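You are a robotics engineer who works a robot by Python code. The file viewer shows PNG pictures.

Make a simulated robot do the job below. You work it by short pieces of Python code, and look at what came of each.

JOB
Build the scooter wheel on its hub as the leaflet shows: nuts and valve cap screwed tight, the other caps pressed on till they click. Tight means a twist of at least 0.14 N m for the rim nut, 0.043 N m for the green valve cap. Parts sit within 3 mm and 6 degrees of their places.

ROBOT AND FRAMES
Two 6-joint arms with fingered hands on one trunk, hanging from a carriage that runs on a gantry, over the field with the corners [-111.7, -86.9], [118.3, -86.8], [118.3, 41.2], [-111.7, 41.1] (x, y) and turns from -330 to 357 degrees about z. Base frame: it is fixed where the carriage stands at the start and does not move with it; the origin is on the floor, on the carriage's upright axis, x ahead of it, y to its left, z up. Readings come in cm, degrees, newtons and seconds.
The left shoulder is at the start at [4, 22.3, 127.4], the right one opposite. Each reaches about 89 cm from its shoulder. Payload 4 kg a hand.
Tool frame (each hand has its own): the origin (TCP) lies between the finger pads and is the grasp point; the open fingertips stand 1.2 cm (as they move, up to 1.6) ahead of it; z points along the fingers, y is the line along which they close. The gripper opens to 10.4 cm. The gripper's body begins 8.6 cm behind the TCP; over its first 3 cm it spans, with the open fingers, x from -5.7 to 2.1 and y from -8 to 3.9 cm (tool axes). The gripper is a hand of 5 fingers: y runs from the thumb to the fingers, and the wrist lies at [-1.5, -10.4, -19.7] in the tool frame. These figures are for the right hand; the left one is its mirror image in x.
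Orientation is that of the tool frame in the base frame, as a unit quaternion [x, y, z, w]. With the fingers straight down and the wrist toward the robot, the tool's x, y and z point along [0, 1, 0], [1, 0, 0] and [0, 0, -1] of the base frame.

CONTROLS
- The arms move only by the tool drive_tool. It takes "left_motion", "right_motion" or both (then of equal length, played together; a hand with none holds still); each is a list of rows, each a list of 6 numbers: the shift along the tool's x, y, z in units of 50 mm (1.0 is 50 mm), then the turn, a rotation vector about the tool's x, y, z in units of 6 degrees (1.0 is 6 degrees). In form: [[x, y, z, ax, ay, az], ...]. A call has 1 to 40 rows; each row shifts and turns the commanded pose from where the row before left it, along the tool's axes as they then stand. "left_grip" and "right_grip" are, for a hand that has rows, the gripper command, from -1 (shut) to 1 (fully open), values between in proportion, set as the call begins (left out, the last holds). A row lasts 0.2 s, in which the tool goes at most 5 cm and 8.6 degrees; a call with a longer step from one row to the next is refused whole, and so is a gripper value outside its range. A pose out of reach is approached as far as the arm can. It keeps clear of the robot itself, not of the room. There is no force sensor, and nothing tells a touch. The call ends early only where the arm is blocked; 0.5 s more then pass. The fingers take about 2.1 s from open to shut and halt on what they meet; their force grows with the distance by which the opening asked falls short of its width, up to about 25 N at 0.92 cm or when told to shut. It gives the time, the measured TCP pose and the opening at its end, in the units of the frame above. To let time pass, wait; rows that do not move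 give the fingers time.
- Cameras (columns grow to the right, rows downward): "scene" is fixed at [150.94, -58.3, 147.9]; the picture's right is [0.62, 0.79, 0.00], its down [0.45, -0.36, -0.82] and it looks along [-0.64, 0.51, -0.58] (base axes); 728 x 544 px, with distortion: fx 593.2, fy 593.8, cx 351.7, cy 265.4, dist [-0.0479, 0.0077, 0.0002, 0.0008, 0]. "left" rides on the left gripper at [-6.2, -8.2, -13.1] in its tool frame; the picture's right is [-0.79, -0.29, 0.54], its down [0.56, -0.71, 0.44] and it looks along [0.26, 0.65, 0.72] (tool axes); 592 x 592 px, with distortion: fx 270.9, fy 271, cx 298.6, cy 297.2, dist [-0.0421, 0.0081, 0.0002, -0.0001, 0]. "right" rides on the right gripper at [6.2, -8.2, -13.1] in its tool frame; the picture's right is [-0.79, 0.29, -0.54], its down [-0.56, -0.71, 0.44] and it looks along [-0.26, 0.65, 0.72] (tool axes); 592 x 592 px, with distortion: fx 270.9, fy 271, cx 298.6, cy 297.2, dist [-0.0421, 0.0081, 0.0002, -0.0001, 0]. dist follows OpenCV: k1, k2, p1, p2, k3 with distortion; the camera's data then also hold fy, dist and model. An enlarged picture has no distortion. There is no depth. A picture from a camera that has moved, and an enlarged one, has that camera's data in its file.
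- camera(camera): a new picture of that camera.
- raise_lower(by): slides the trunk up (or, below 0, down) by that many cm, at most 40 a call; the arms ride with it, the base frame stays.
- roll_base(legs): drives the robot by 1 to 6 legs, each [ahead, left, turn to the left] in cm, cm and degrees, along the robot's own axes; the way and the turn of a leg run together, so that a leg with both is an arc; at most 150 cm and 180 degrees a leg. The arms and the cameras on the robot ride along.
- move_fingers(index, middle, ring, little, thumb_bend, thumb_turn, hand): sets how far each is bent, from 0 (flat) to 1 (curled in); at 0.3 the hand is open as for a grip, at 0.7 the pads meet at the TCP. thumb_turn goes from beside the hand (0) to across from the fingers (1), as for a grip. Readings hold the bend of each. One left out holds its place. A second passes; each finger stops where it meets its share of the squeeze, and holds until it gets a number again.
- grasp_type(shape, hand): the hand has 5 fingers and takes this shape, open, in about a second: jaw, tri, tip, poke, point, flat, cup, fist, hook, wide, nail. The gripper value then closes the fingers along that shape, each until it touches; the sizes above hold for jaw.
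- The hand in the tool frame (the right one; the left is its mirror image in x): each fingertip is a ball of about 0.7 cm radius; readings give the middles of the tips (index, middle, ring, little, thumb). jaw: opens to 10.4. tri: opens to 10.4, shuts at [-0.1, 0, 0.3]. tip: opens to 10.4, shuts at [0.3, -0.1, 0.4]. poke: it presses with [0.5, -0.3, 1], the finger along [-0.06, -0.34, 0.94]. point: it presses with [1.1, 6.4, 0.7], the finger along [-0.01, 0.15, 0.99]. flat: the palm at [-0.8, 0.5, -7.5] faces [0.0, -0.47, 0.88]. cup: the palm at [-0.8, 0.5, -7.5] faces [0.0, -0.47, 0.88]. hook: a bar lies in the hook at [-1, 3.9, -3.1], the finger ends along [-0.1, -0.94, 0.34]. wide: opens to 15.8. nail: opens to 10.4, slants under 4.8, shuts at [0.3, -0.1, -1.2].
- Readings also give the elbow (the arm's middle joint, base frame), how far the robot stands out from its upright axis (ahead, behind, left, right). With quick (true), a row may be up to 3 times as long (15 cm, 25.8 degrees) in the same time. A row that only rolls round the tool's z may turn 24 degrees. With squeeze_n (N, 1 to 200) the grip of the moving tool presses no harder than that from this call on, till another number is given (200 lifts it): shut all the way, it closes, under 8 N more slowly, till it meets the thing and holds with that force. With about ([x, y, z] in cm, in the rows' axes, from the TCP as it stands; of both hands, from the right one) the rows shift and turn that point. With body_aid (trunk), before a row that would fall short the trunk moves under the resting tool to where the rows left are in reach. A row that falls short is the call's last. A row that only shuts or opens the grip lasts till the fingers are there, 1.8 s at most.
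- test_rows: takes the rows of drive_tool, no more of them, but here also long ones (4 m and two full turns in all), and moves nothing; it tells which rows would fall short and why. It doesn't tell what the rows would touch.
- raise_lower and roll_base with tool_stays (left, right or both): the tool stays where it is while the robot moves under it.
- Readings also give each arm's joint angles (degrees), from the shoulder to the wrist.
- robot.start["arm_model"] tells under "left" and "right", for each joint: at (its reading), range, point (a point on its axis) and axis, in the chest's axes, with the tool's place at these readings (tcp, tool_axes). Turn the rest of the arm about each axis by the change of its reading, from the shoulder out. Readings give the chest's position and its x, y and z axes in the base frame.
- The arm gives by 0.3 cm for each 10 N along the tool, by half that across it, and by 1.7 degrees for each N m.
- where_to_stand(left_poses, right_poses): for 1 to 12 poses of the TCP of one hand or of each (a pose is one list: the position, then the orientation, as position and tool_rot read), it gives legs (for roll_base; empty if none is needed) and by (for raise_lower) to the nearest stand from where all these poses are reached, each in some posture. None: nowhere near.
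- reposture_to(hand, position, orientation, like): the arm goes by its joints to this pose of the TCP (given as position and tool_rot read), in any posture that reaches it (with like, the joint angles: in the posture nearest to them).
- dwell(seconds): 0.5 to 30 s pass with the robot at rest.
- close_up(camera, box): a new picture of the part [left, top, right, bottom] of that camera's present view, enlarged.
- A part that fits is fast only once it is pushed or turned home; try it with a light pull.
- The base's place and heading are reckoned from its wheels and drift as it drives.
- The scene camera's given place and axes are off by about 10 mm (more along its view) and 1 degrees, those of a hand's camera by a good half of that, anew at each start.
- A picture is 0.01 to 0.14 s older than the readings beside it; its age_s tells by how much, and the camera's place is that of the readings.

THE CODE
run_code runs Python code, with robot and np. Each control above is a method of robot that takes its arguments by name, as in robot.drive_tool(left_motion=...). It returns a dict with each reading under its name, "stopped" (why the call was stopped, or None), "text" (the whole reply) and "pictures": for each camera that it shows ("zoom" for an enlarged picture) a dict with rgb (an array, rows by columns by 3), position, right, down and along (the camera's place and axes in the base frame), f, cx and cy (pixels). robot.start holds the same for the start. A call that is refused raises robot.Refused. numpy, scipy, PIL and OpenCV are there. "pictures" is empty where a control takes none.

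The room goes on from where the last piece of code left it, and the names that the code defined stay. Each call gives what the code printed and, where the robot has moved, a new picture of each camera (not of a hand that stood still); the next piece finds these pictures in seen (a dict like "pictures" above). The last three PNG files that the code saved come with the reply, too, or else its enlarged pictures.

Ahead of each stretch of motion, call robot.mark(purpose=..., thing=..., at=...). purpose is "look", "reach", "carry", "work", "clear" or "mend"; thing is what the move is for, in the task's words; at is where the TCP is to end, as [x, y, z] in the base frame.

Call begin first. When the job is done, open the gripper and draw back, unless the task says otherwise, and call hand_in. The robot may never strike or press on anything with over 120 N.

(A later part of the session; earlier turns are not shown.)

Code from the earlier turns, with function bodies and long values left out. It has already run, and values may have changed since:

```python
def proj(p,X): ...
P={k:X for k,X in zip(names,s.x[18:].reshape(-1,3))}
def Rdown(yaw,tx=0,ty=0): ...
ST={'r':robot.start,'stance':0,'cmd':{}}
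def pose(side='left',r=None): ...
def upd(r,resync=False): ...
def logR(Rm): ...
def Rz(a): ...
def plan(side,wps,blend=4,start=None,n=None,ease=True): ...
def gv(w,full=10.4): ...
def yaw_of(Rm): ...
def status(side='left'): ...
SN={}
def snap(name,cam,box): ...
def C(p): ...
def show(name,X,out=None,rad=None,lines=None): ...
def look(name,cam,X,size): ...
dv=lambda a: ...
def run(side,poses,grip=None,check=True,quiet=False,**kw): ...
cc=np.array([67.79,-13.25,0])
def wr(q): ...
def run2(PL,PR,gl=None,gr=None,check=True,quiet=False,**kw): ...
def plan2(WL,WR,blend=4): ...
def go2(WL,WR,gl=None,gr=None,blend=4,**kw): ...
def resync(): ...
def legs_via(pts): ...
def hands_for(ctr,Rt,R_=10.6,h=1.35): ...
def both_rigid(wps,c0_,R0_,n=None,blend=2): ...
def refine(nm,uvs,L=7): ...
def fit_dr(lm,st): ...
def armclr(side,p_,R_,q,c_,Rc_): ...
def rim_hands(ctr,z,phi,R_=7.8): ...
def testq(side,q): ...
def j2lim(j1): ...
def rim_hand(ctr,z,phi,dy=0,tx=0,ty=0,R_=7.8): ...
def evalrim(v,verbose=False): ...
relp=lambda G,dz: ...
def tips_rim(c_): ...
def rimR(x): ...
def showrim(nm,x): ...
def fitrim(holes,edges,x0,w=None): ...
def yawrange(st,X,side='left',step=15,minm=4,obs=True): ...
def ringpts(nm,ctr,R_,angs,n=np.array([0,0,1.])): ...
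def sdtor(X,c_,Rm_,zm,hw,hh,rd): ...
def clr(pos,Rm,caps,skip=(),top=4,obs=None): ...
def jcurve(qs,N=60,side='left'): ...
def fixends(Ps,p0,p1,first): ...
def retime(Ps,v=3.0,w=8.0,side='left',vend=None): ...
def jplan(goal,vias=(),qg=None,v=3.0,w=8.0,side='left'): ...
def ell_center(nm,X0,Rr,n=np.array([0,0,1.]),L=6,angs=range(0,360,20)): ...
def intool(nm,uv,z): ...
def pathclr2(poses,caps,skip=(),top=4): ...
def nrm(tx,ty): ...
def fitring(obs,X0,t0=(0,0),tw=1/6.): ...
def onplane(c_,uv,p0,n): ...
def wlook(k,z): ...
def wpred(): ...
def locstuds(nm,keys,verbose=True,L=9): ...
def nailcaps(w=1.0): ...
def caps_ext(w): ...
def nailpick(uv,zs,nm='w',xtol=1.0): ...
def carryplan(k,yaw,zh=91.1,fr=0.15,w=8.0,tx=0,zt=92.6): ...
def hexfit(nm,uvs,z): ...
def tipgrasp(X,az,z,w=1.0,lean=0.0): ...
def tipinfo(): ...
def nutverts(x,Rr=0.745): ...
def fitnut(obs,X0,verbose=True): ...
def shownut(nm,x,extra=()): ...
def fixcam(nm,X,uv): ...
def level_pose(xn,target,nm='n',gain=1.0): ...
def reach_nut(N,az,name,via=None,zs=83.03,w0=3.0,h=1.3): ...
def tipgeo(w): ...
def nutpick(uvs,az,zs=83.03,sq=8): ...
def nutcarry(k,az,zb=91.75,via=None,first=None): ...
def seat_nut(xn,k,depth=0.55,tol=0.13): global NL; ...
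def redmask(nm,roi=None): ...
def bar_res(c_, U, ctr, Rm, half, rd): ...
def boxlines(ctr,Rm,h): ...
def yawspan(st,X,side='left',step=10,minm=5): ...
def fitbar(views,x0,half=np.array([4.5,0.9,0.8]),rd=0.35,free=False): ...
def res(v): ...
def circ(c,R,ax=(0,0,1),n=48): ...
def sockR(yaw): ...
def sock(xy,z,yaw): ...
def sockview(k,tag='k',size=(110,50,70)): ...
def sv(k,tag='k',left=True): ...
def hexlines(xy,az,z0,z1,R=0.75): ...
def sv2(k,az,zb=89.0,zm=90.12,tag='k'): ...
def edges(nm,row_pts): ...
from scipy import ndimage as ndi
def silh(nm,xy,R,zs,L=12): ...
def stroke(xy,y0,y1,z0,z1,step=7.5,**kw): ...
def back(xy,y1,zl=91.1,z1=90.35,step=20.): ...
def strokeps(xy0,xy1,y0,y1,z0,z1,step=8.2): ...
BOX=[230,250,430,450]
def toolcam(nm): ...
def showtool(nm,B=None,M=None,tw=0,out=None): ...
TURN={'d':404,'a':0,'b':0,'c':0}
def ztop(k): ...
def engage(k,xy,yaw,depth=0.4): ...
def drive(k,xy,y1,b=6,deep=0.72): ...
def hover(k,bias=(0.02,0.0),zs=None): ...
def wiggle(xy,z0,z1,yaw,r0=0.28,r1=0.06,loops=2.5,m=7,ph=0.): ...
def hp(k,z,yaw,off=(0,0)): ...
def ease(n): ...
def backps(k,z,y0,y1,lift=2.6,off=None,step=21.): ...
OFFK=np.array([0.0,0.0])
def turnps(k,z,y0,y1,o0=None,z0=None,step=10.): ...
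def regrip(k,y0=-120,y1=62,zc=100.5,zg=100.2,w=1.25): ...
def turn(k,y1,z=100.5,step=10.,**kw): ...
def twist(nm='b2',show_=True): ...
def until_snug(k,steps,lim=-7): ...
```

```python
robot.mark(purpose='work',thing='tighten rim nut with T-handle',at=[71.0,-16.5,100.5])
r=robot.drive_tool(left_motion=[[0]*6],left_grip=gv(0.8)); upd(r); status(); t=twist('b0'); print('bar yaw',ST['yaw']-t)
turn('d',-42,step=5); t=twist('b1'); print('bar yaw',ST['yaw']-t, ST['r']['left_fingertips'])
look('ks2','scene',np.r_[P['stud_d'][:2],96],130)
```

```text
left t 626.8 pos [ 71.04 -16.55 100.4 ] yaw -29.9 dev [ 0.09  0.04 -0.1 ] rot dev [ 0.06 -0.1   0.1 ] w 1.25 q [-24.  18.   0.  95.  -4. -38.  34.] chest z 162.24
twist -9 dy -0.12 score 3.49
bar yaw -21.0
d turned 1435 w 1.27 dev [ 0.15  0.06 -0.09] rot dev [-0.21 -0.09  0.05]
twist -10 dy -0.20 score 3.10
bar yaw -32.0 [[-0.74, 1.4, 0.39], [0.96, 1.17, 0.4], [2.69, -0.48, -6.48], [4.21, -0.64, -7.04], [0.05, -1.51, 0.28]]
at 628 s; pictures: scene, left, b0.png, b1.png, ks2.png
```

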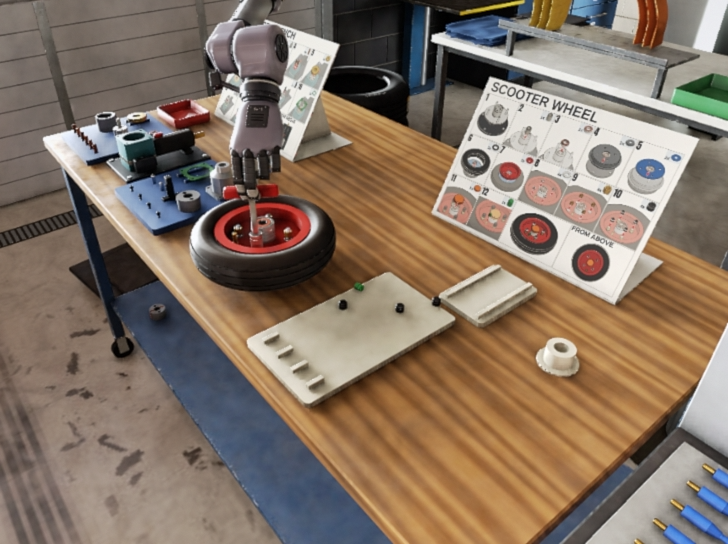

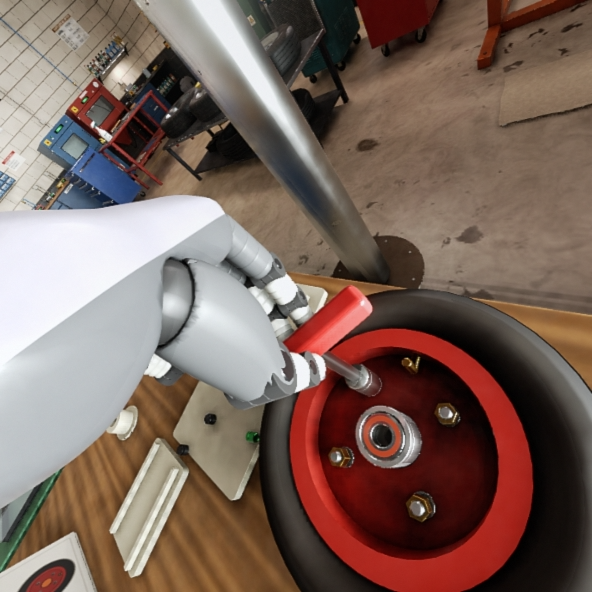

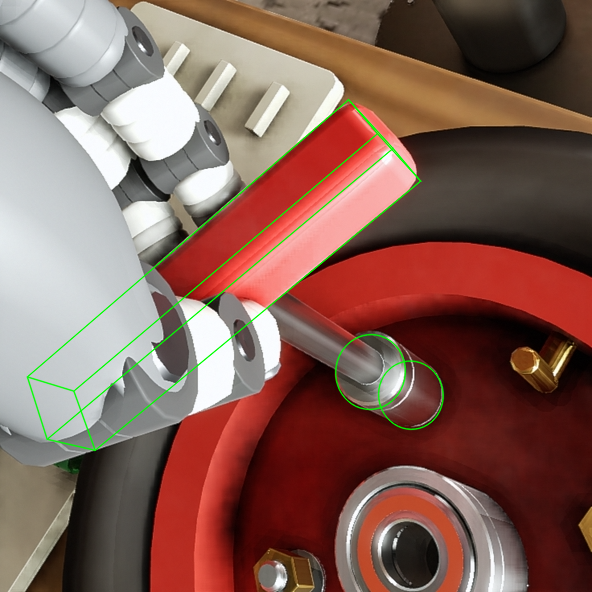

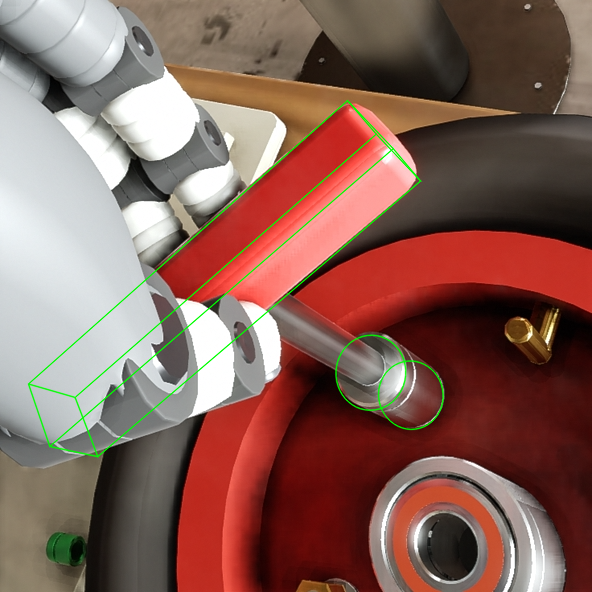

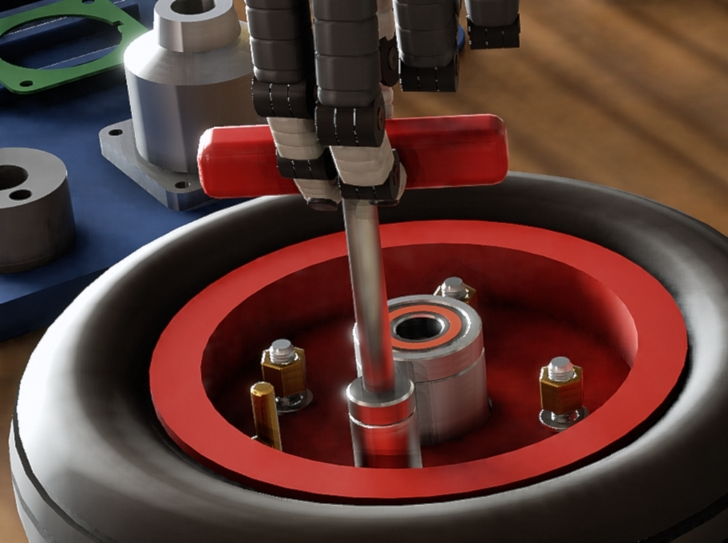

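```python
for y in (-57,-72,-87):
    turn('d',y,step=5); t=twist('b1'); print('bar yaw',ST['yaw']-t)
    if t<=-15: break
look('ks2','scene',np.r_[P['stud_d'][:2],96],130)
```

```text
d turned 1450 w 1.26 dev [ 0.15  0.01 -0.08] rot dev [ 0.08  0.14 -0.01]
twist -12 dy -0.22 score 2.82
bar yaw -45.0
d turned 1465 w 1.26 dev [ 0.39  0.09 -0.13] rot dev [-0.13  0.1   0.19]
twist -16 dy -0.14 score 2.79
bar yaw -56.0
at 631 s; pictures: scene, left, b1.png, ks2.png
```

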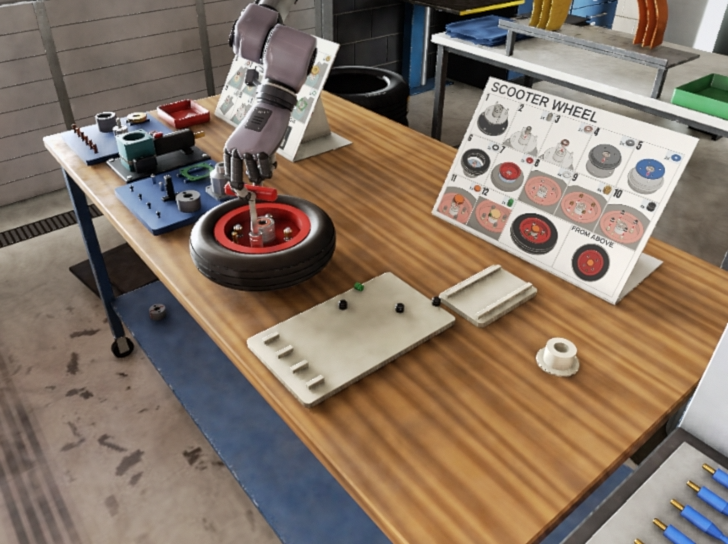

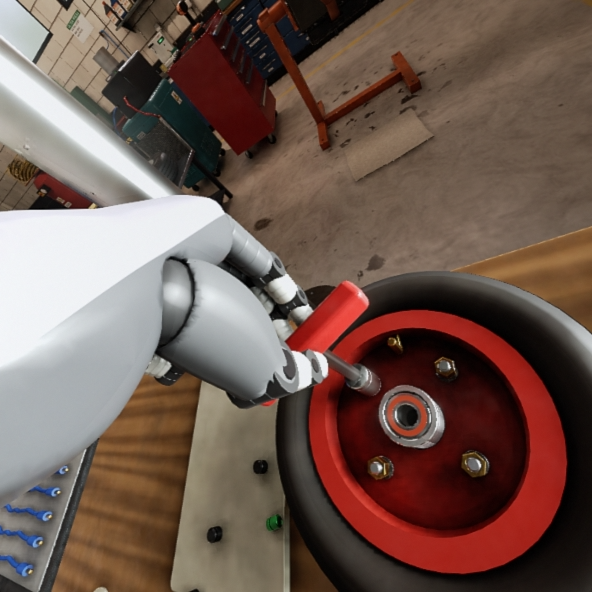

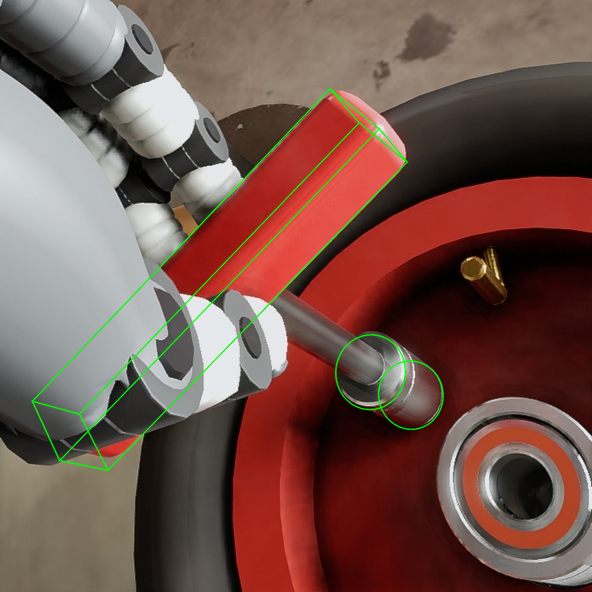

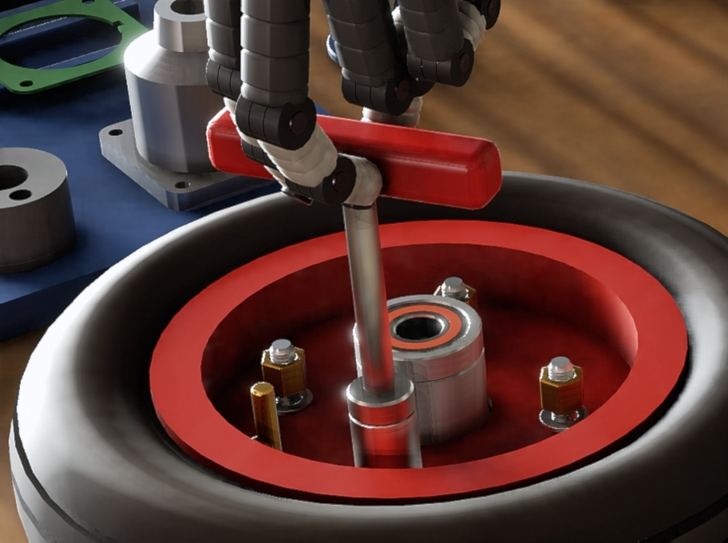

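```python
r=robot.drive_tool(left_motion=[[0]*6],left_grip=gv(0.35)); upd(r); status(); t=twist('b0'); print('bar yaw',ST['yaw']-t)
for y in (-84,-96):
    turn('d',y,step=5); t=twist('b1'); print('bar yaw',ST['yaw']-t,ST['r']['left_fingertips'])
    if t<=-19: break
look('ks2','scene',np.r_[P['stud_d'][:2],96],130)
```

```text
left t 631.5 pos [ 71.32 -16.5  100.38] yaw -71.7 dev [ 0.4   0.07 -0.12] rot dev [-0.24  0.08  0.3 ] w 1.05 q [-23.  32.   0.  96.  49. -38. -30.] chest z 162.24
twist -14 dy -0.14 score 2.90
bar yaw -58.0
d turned 1477 w 1.06 dev [ 0.4   0.06 -0.1 ] rot dev [-0.22 -0.24  0.31]
twist -16 dy -0.20 score 2.91
bar yaw -68.0 [[-0.74, 1.54, 0.38], [0.98, 1.09, 0.38], [2.69, -0.48, -6.48], [4.21, -0.64, -7.04], [-0.16, -1.42, 0.33]]
d turned 1489 w 1.12 dev [ 0.4   0.04 -0.12] rot dev [-0.24 -0.22  0.38]
twist -19 dy -0.18 score 2.67
bar yaw -77.0 [[-0.74, 1.54, 0.38], [1.03, 0.95, 0.29], [2.69, -0.48, -6.48], [4.21, -0.64, -7.04], [-0.16, -1.54, 0.34]]
at 634 s; pictures: scene, left, b0.png, b1.png, ks2.png
```

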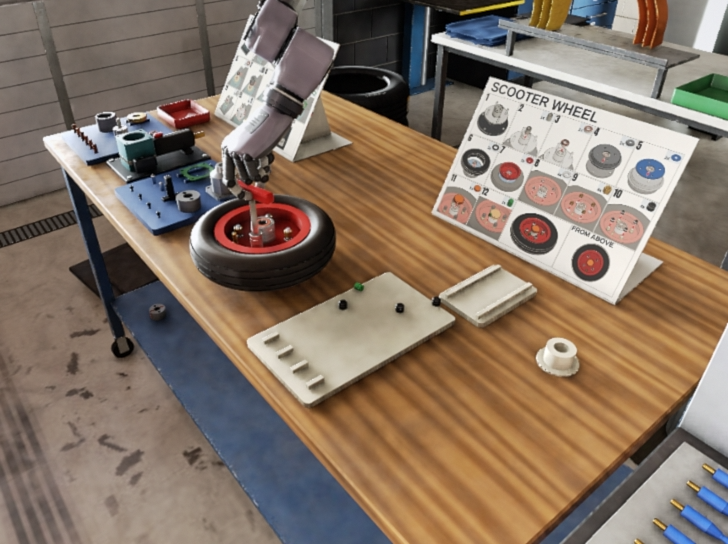

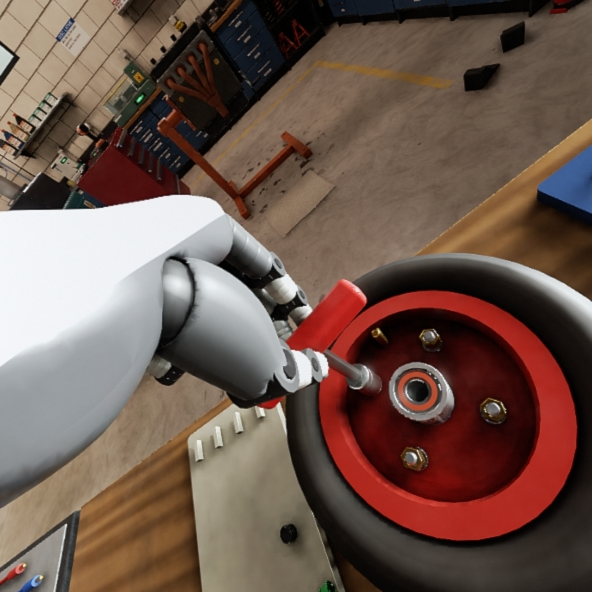

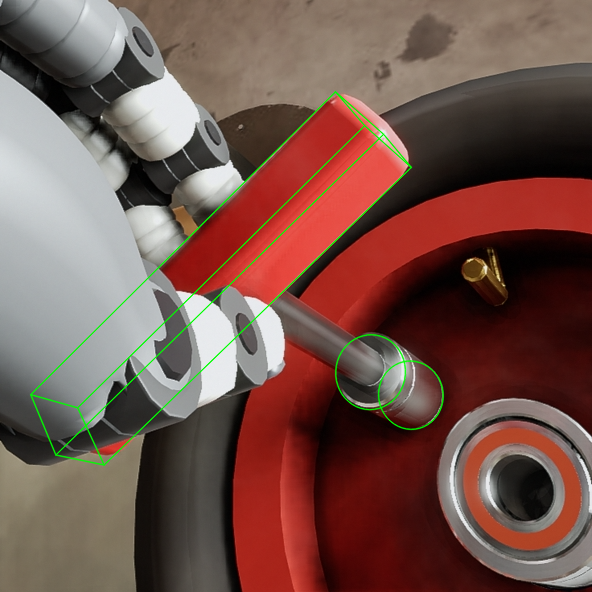

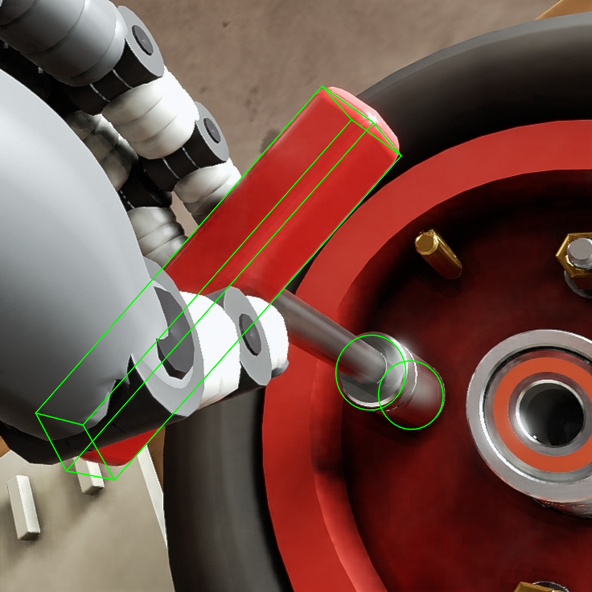

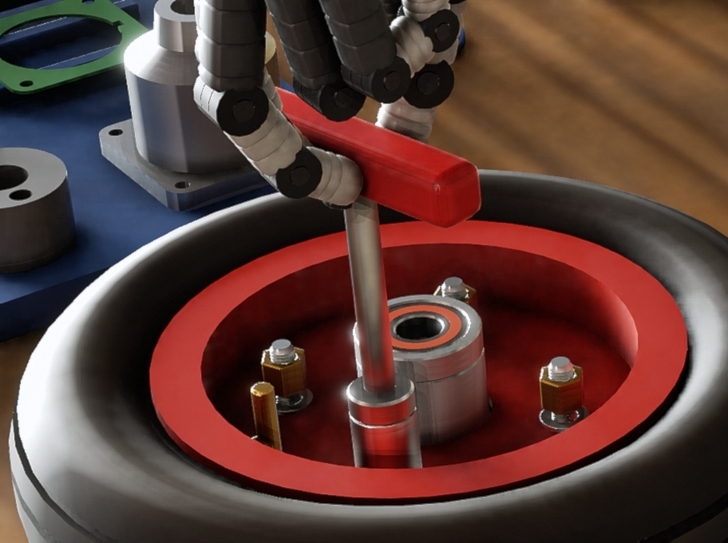

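```python
turn('d',-108,step=5); t=twist('b1'); print('bar yaw',ST['yaw']-t,ST['r']['left_fingertips'])
look('kr','right',P['stud_d']+[0,0,-0.8],44)
```

```text
d turned 1501 w 1.11 dev [ 0.41  0.02 -0.13] rot dev [-0.11  0.02  0.75]
twist -20 dy -0.18 score 2.32
bar yaw -88.0 [[-0.71, 1.59, 0.31], [0.98, 1.0, 0.38], [2.69, -0.48, -6.48], [4.21, -0.64, -7.04], [-0.14, -1.43, 0.22]]
at 635 s; pictures: scene, left, b1.png, kr.png
```

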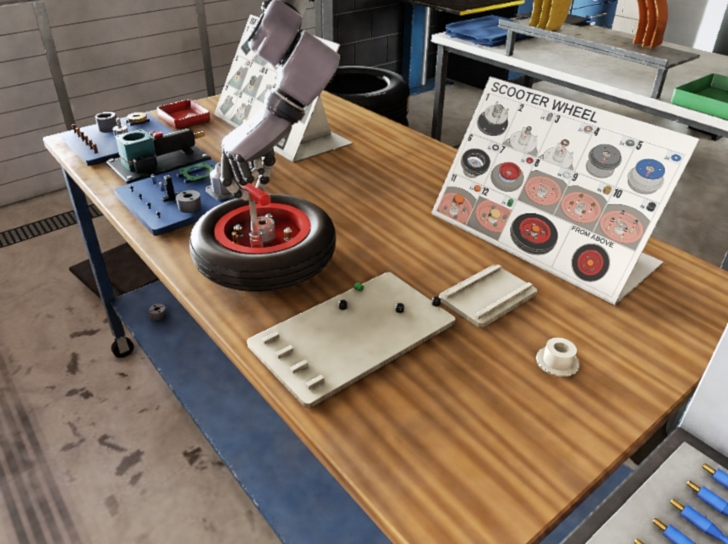

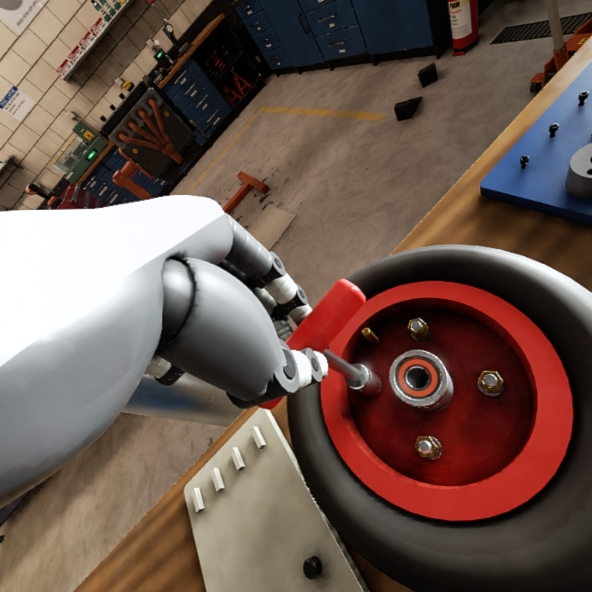

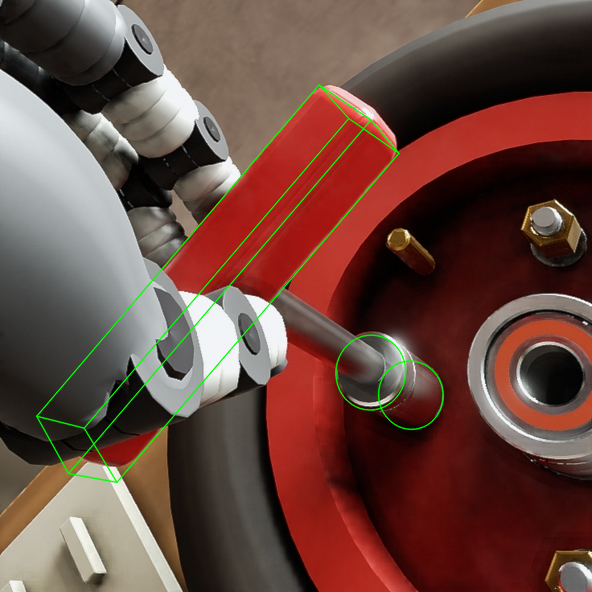

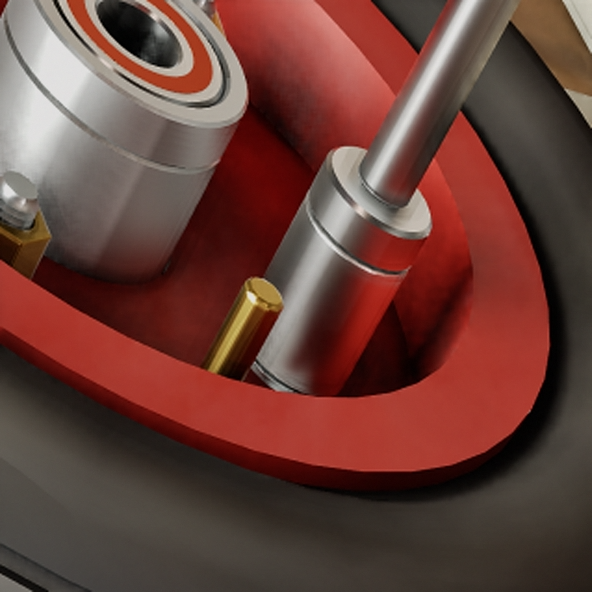

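```python
def nutaz(nm,k,z=90.1,R=0.75):
    c=C(SN[nm]); im=np.sqrt(SN[nm]['rgb'].astype(float))
    G=np.stack([np.stack([ndi.gaussian_filter(im[...,j],1.5,order=o) for j in range(3)],-1) for o in ((0,1),(1,0))],-1); best=[]
    for az in np.arange(0,60,1.):
        V=np.array([np.r_[P['stud_'+k][:2],z]+R*dv(az+30+60*i) for i in range(7)]); U=proj(c,V)
        L=np.concatenate([U[i]+np.outer(np.linspace(.12,.88,9),U[i+1]-U[i]) for i in range(6)]); N=np.repeat([(lambda d:np.array([-d[1],d[0]])/np.linalg.norm(d))(U[i+1]-U[i]) for i in range(6)],9,0)
        for dx in range(-9,10,3):
            for dy in range(-9,10,3):
                g=np.array([[ndi.map_coordinates(G[...,j,m],(L+[dx,dy])[:,::-1].T,order=1) for m in range(2)] for j in range(3)])
                best.append((np.sqrt(np.linalg.norm(g[:,0]*N[:,0]+g[:,1]*N[:,1],axis=0)).mean(),az,dx,dy))
    b=max(best); print(k,'az',b[1],b[2:],round(b[0],2))
    show(nm,[],out=nm,lines=hexlines(P['stud_'+k],b[1],z-1.1,z)[1:2]); return b[1]
AZ={}
look('hh','left',np.r_[cc[:2],90.3],150); locstuds('hh',['stud_a','stud_b','stud_c','valve'],verbose=False)
for k in 'bca':
    look('n'+k,'left',P['stud_'+k]+[0,0,-0.5],60); AZ[k]=nutaz('n'+k,k)
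```

```text
loc [-0.12 -0.02  0.02  0.01  0.03 -0.09] res px [ 0.9  0.4 -0.5 -0.7 -0.8  1.2  1.2 -2.1]
b az 38.0 (-6, 9) 1.38
c az 50.0 (-9, 9) 1.34
a az 55.0 (-6, 3) 1.36
at 635 s; pictures: nb.png, nc.png, na.png
```

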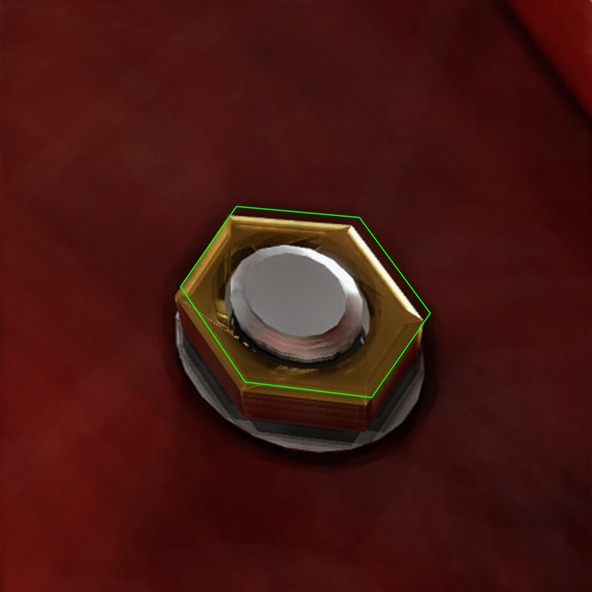

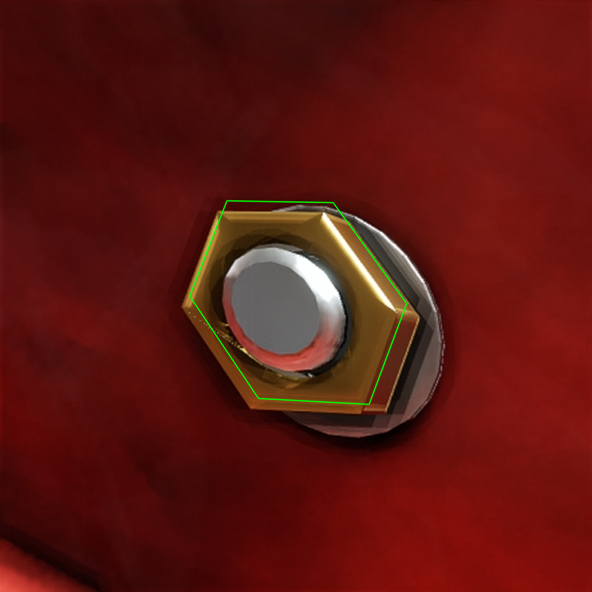

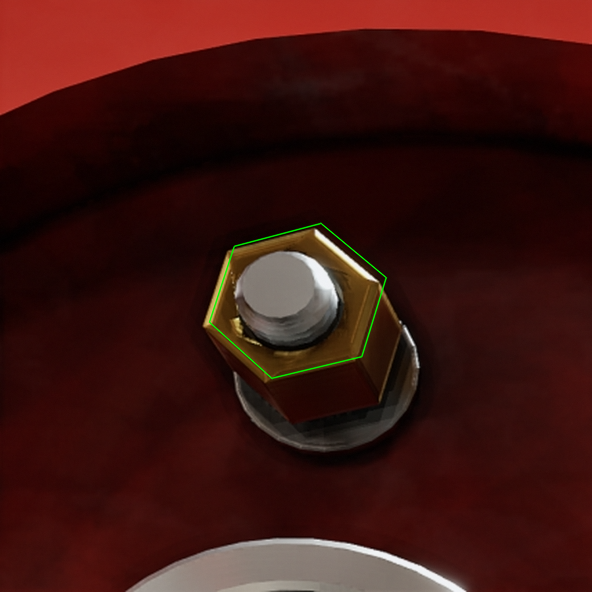

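```python
def hopps(k0,k1,yb,y1,zc=100.5,zh=102.65):
    y0=ST['yaw']
    ps=[hp(k0,zc,y0+(yb-y0)*s,OFFK) for s in ease(4)]
    ps+=plan('left',[hp(k0,102.7,yb,OFFK)+(0.6,2),hp(k0,104.4,yb+10,OFFK)+(1.2,8),hp(k1,104.4,y1-8,OFFK)+(1.5,15),hp(k1,zh,y1,OFFK)+(0.7,8)],blend=1.2,start=ps[-1])
    ST['yaw']=y1; return ps
p_=hp('b',102.65,66)[0]
robot.mark(purpose='carry',thing='T-handle socket onto next rim nut',at=[float(v) for v in p_])
y_=ST['yaw']; ps=hopps('d','b',-85,66)
print(len(ps),np.round([np.r_[p[0],yaw_of(p[1])] for p in ps],1).tolist())
try:
    run('left',ps,grip=gv(0.8))
except robot.Refused as e:
    print('refused',e); ST['yaw']=y_
```

```text
21 [[70.9, -16.5, 100.5, -104.2], [70.9, -16.5, 100.5, -96.5], [70.9, -16.6, 100.5, -88.8], [70.9, -16.6, 100.5, -85.0], [70.9, -16.6, 100.8, -85.0], [70.9, -16.6, 101.4, -85.0], [70.9, -16.6, 102.0, -84.9], [70.9, -16.6, 102.8, -83.7], [70.9, -16.6, 104.0, -77.5], [70.4, -16.1, 104.4, -64.5], [69.7, -15.3, 104.4, -49.8], [69.0, -14.6, 104.4, -35.1], [68.3, -13.9, 104.4, -20.4], [67.6, -13.2, 104.4, -5.7], [66.9, -12.5, 104.4, 9.0], [66.2, -11.7, 104.4, 23.7], [65.5, -11.0, 104.4, 38.3], [64.8, -10.3, 104.4, 53.0], [64.6, -10.1, 103.7, 61.3], [64.6, -10.1, 103.0, 64.4], [64.6, -10.1, 102.6, 66.0]]
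refused row 10 steps farther than a row can; nothing moved
at 635 s; pictures: scene
```

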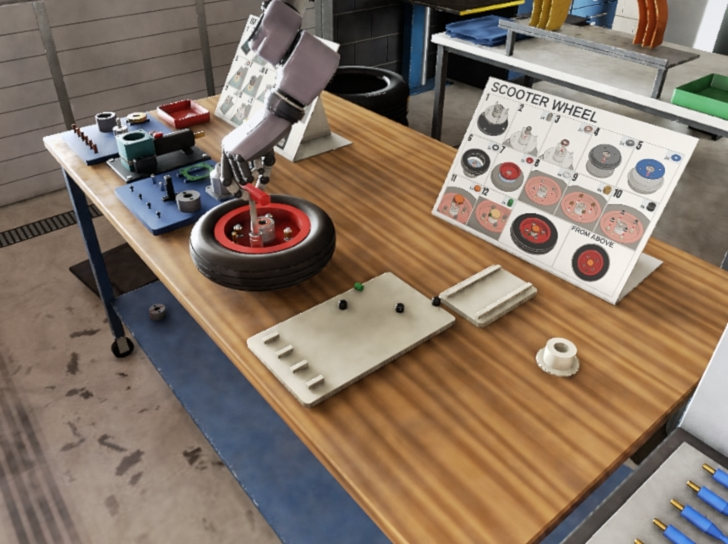

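```python
def hopps(k0,k1,yb,y1,zc=100.5,zh=102.65):
    y0=ST['yaw']
    ps=[hp(k0,zc,y0+(yb-y0)*s,OFFK) for s in ease(4)]
    ps+=plan('left',[hp(k0,102.6,yb,OFFK)+(0.6,2)],start=ps[-1])
    p2=plan('left',[hp(k0,104.4,yb+14,OFFK)+(1.2,8.2),hp(k1,104.4,y1-12,OFFK)+(1.5,8.2),hp(k1,zh,y1,OFFK)+(0.7,8.2)],blend=1.2,start=ps[-1])
    ST['yaw']=y1; return ps,p2
ps,p2=hopps('d','b',-85,66)
run('left',ps,grip=gv(0.8)); t=twist('b1')
look('kr','right',P['stud_d']+[0,0,-0.8],44)
if 1.0<ST['r']['left_grip_width']<1.7 and abs(t)<7:
    run('left',p2); t=twist('b2')
    look('kr3','right',np.r_[cc[:2],91],70)
```

```text
left t 637.2 pos [ 70.92 -16.45 102.53] yaw -85.0 dev [ 0.01  0.11 -0.07] rot dev [0.23 0.01 0.04] w 1.13 q [-22.  37.   0.  98.  61. -44. -44.] chest z 162.24
twist -4 dy -0.24 score 2.57
left t 641.8 pos [ 64.73 -10.1  102.5 ] yaw 66.1 dev [ 0.17 -0.04 -0.15] rot dev [-0.02 -0.11  0.1 ] w 1.06 q [-17.   4.   0.  95. -29. -95. 118.] chest z 162.24
twist -6 dy -0.34 score 2.28
at 642 s; pictures: scene, left, kr.png, b2.png, kr3.png
```

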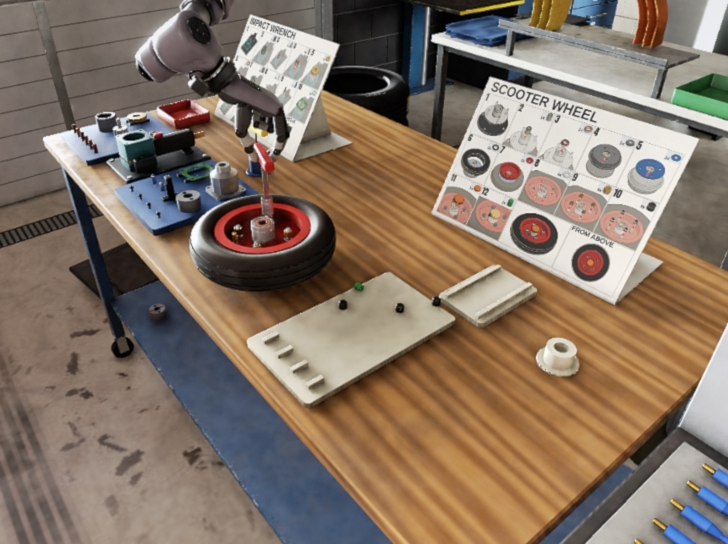

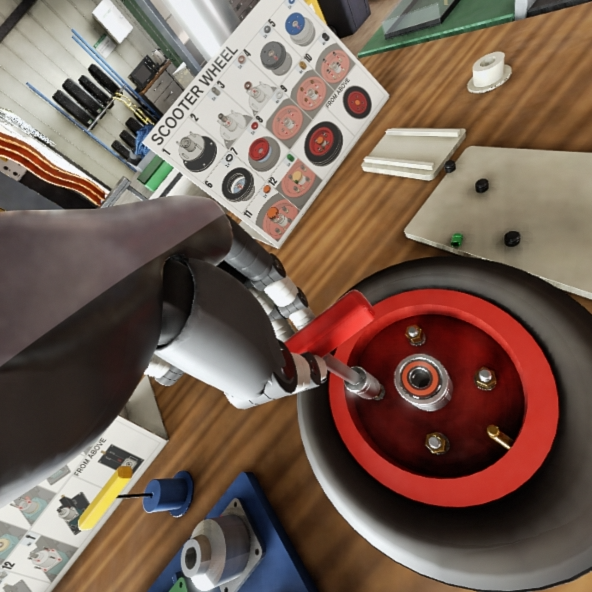

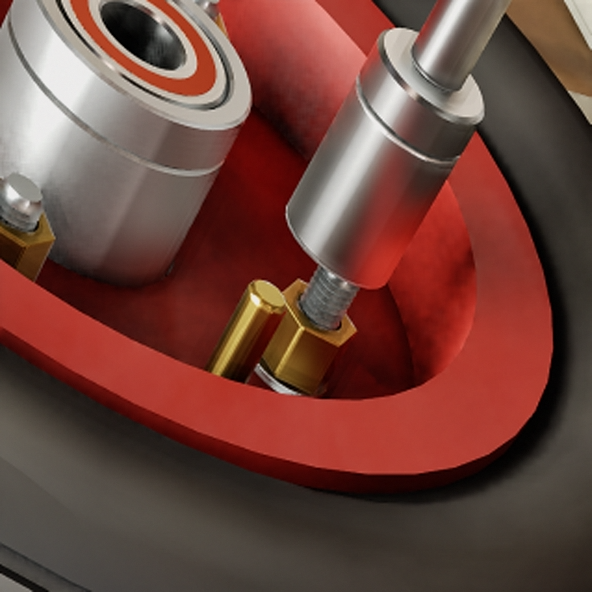

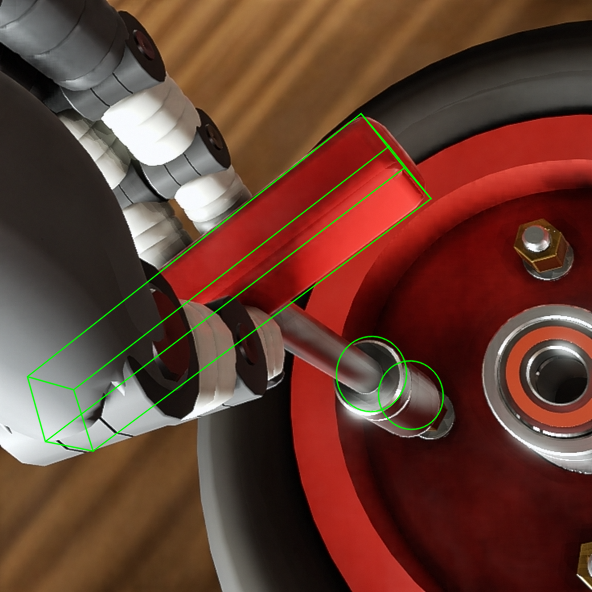

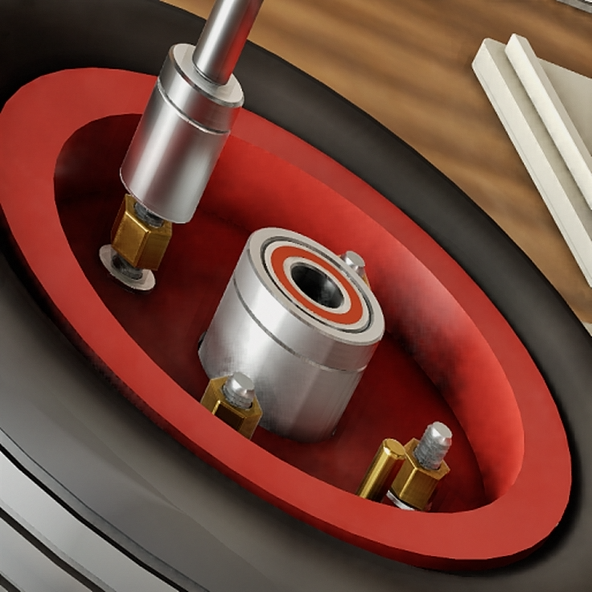

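```python
def sockfit(k,z0=90.8):
    """socket axis and height from the scene and right cameras"""
    look('kr3','right',np.r_[cc[:2],90.5],70); locstuds('kr3',[s for s in ['stud_a','stud_b','stud_d','valve'] if s!='stud_'+k],L=12,verbose=False)
    look('ks','scene',P['stud_'+k]+[0,0,1.3],50); look('kr','right',P['stud_'+k]+[0,0,1.3],44)
    out=[]
    for zs in (np.arange(z0+0.5,z0+1.2,0.1),np.arange(z0+1.9,z0+2.6,0.1)):
        u1,e1=silh('ks',P['stud_'+k],1.02,zs); u2,e2=silh('kr',P['stud_'+k],1.02,zs)
        out.append(np.linalg.solve(np.array([u1[:2],u2[:2]]),[e1-0.02,e2]))
    print('off low',out[0].round(2),'high',out[1].round(2))
    M=np.r_[P['stud_'+k][:2]+out[0],z0]
    for n in ['ks','kr']: show(n,[P['stud_'+k]],lines=[circ(M,1.02),circ(M+[0,0,3.3],1.02)]+hexlines(P['stud_'+k],AZ[k],89.0,90.1)[:2])
    return out[0]
e=sockfit('b')
look('ks2','scene',np.r_[P['stud_b'][:2],102.3],100)
tp_,tR_=pose('left'); B=tp_+tR_@np.array([0.05,-0.15,0.2]); show('ks2',[B],lines=boxlines(B,Rdown(66+3),np.array([4.45,.85,.85])))
```

```text
loc [-0.05  0.02 -0.02 -0.01  0.05  0.16] res px [-0.1 -0.   1.1 -0.7 -1.6  0.7]
ks u [0.49 0.87 0.  ] edges -1.190 0.880 centre -0.155 half 1.035
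kr u [ 0.84 -0.55  0.  ] edges -1.050 1.025 centre -0.012 half 1.038
ks u [0.49 0.87 0.  ] edges -1.180 0.830 centre -0.175 half 1.005
kr u [ 0.84 -0.55  0.  ] edges -1.015 1.050 centre 0.018 half 1.032
off low [-0.11 -0.14] high [-0.09 -0.17]
at 642 s; pictures: ks.png, kr.png, ks2.png
```

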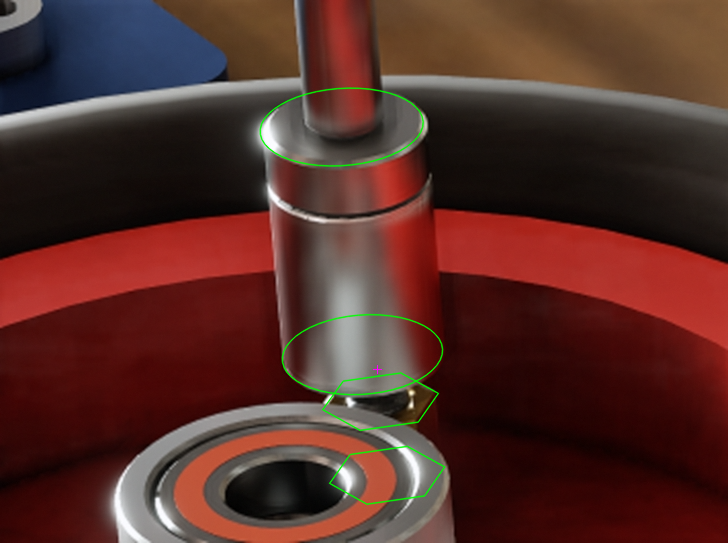

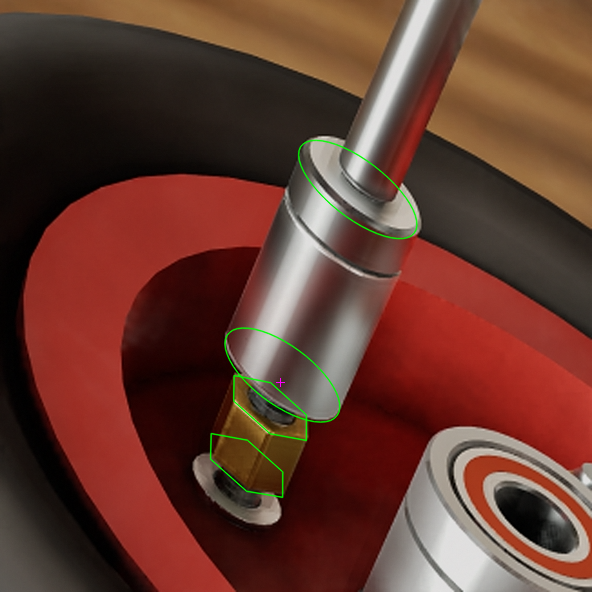

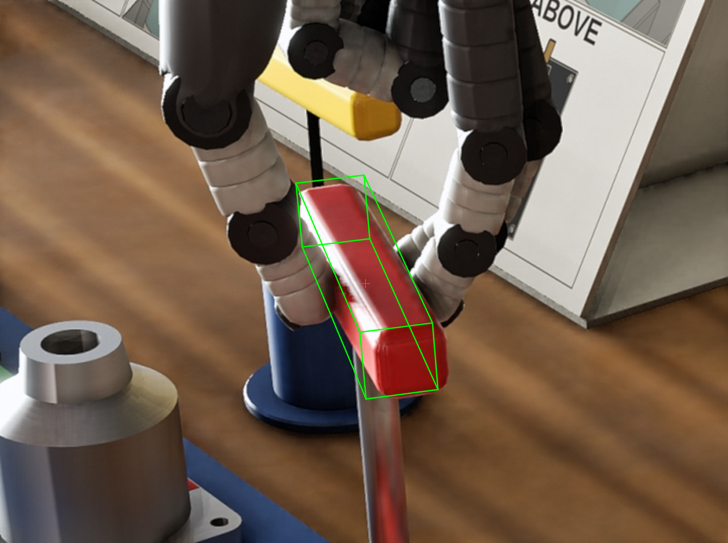

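```python
def seat(k,o,yaw,zt,r0=0.25,r1=0.06,loops=2,m=7):
    """zt: commanded TCP height at which the mouth is level with the nut's top"""
    ps=plan('left',[hp(k,zt+0.25,yaw,o)+(0.25,2),hp(k,zt+0.05,yaw,o)+(0.12,2)],blend=0.1); n=int(loops*m)
    for i in range(1,n+1):
        t=i/n; r=(r0+(r1-r0)*t)*min(1,i/2); a=2*np.pi*i/m
        ps.append(hp(k,zt+0.05-0.18*min(1,i/4),yaw,o+r*np.array([np.cos(a),np.sin(a)])))
    ps+=plan('left',[hp(k,zt-0.42,yaw,o)+(0.14,2)],start=ps[-1])
    run('left',ps); ST['yaw']=yaw
    dz=pose('left')[0][2]-ST['cmd']['left'][0][2]; print('dz %.2f'%dz); return dz
robot.mark(purpose='work',thing='T-handle socket onto rim nut',at=[64.6,-10.0,101.5])
ob=-e; dz=seat('b',ob,64,101.96)
look('kr','right',P['stud_b']+[0,0,0.3],44)
```

```text
left t 646.6 pos [ 64.9   -9.97 101.74] yaw 64.0 dev [ 0.23 -0.05  0.2 ] rot dev [-0.14 -0.09 -0.02] w 1.11 q [-18.   4.   0.  94. -30. -92. 117.] chest z 162.25
dz 0.20
at 647 s; pictures: scene, left, kr.png
```

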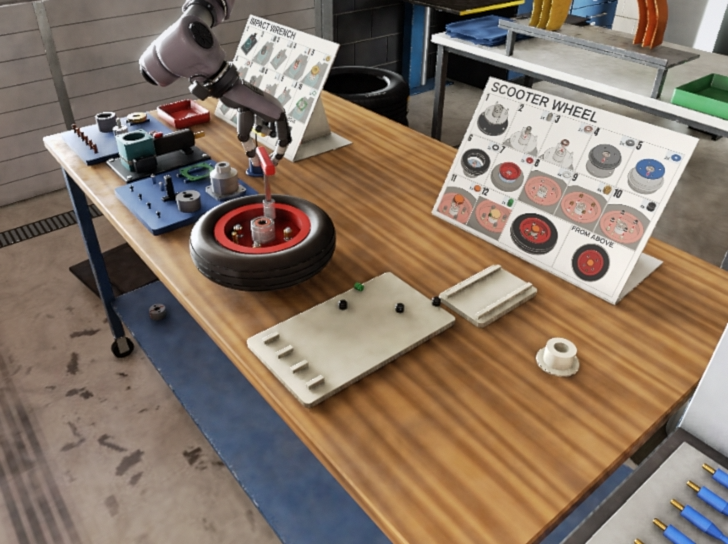

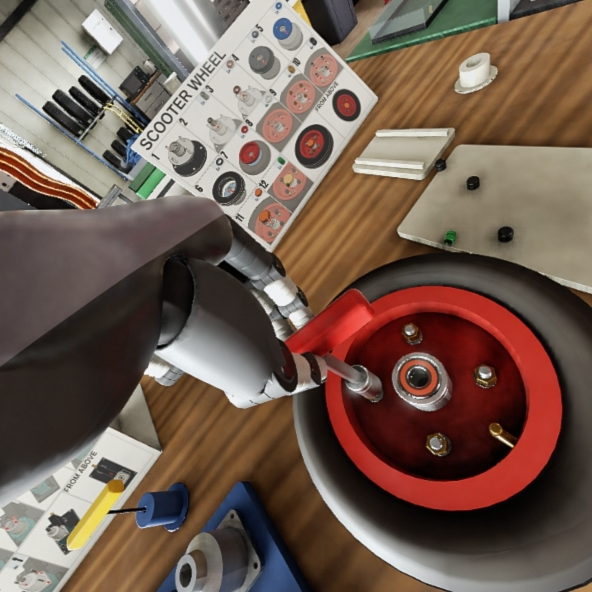

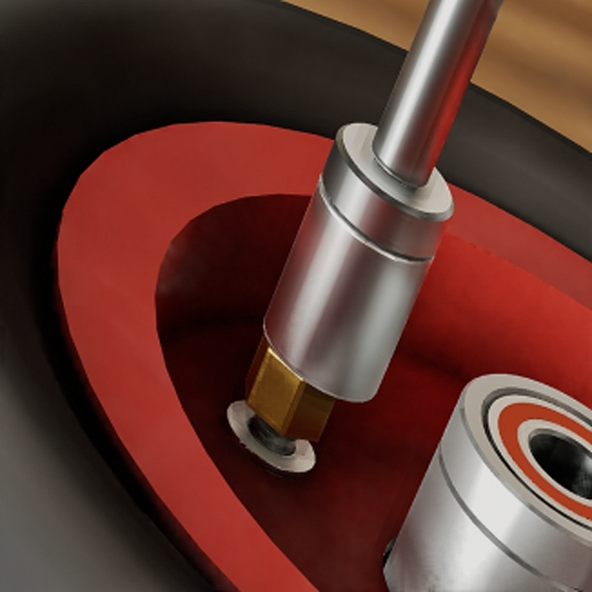

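```python
e=sockfit('b',90.1)
```

```text
loc [-0.04  0.04 -0.01  0.01  0.08  0.18] res px [ 0.4 -0.2 -0.8  0.9 -0.1 -0.8]
ks u [0.49 0.87 0.  ] edges -0.865 1.200 centre 0.168 half 1.032
kr u [ 0.84 -0.55  0.  ] edges -0.780 1.285 centre 0.253 half 1.033
ks u [0.49 0.87 0.  ] edges -0.865 1.195 centre 0.165 half 1.030
kr u [ 0.84 -0.55  0.  ] edges -0.775 1.280 centre 0.253 half 1.027
off low [0.3 0. ] high [ 0.3 -0. ]
at 647 s; pictures: kr3.png, ks.png, kr.png
```

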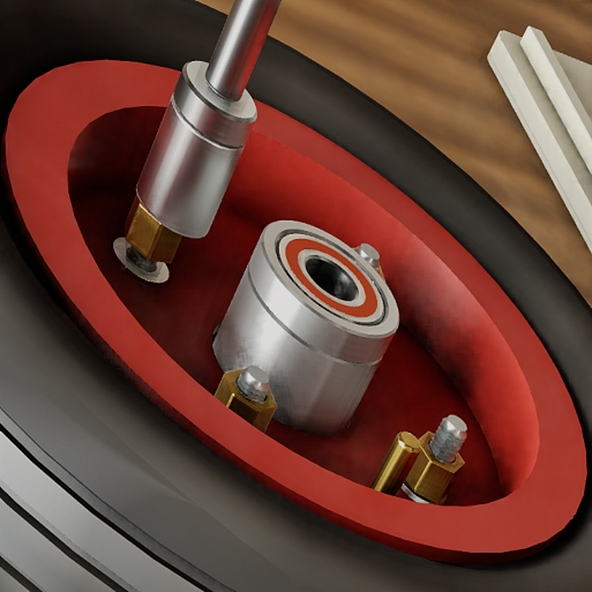

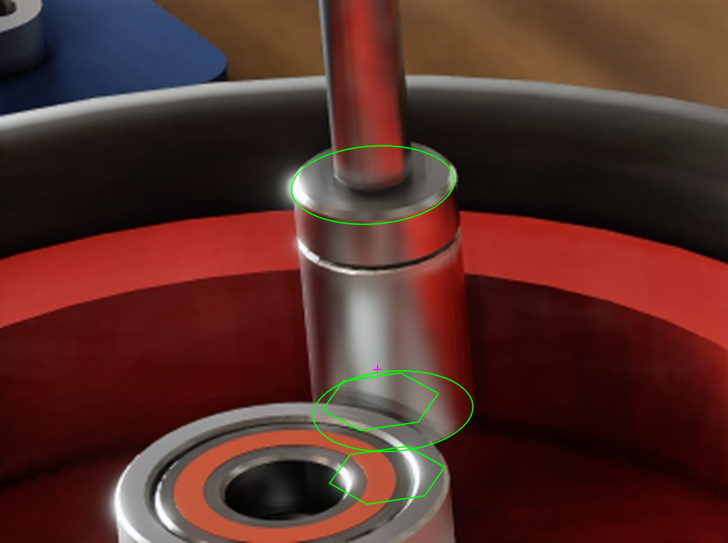

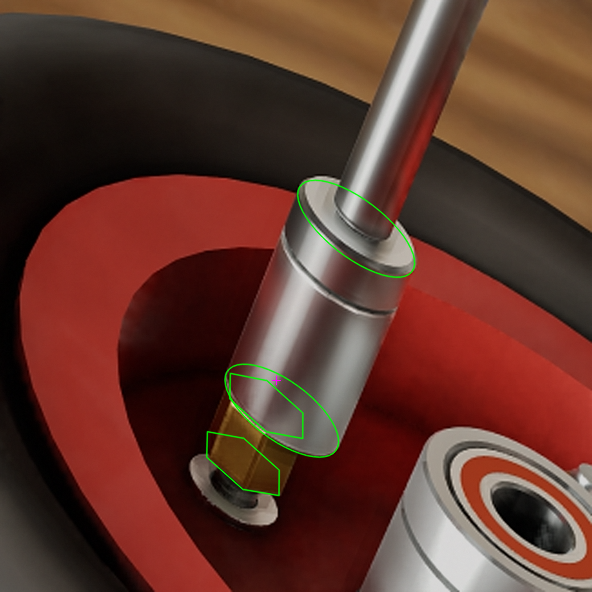

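```python
def sweep(k,o0,e,yaw,zt,press=0.1,over=0.22,amp=0.09,n=10):
    d=-np.array(e); L=np.linalg.norm(d); u=d/L; v=np.array([-u[1],u[0]]); ps=[hp(k,zt-press+0.05,yaw,o0)]
    for i in range(1,n+1):
        ps.append(hp(k,zt-press,yaw,o0+u*(L+over)*i/n+v*amp*[1,0,-1,0][i%4]*(i<n)))
    o1=o0+d
    ps+=plan('left',[hp(k,zt-0.2,yaw,o1)+(0.12,2),hp(k,zt-0.45,yaw,o1)+(0.14,2)],blend=0.05,start=ps[-1])
    run('left',ps); dz=pose('left')[0][2]-ST['cmd']['left'][0][2]; print('dz %.2f'%dz); return o1,dz
ob,dz=sweep('b',ob,e,64,101.96)
e=sockfit('b',89.65 if dz<0.08 else 90.1)
```

```text
left t 650.3 pos [ 64.74  -9.84 101.81] yaw 64.0 dev [0.37 0.08 0.3 ] rot dev [-0.14 -0.09 -0.02] w 1.1 q [-18.   4.   0.  94. -30. -92. 117.] chest z 162.25
dz 0.30
loc [-0.04  0.04 -0.    0.02  0.1   0.18] res px [ 0.8 -0.7 -1.6  1.3  0.1 -0.6]
ks u [0.49 0.87 0.  ] edges -0.920 1.140 centre 0.110 half 1.030
kr u [ 0.84 -0.55  0.  ] edges -0.855 1.215 centre 0.180 half 1.035
ks u [0.49 0.87 0.  ] edges -0.925 1.120 centre 0.098 half 1.022
kr u [ 0.84 -0.55  0.  ] edges -0.865 1.195 centre 0.165 half 1.030
off low [ 0.21 -0.01] high [ 0.19 -0.02]
at 650 s; pictures: scene, kr3.png, ks.png, kr.png
```

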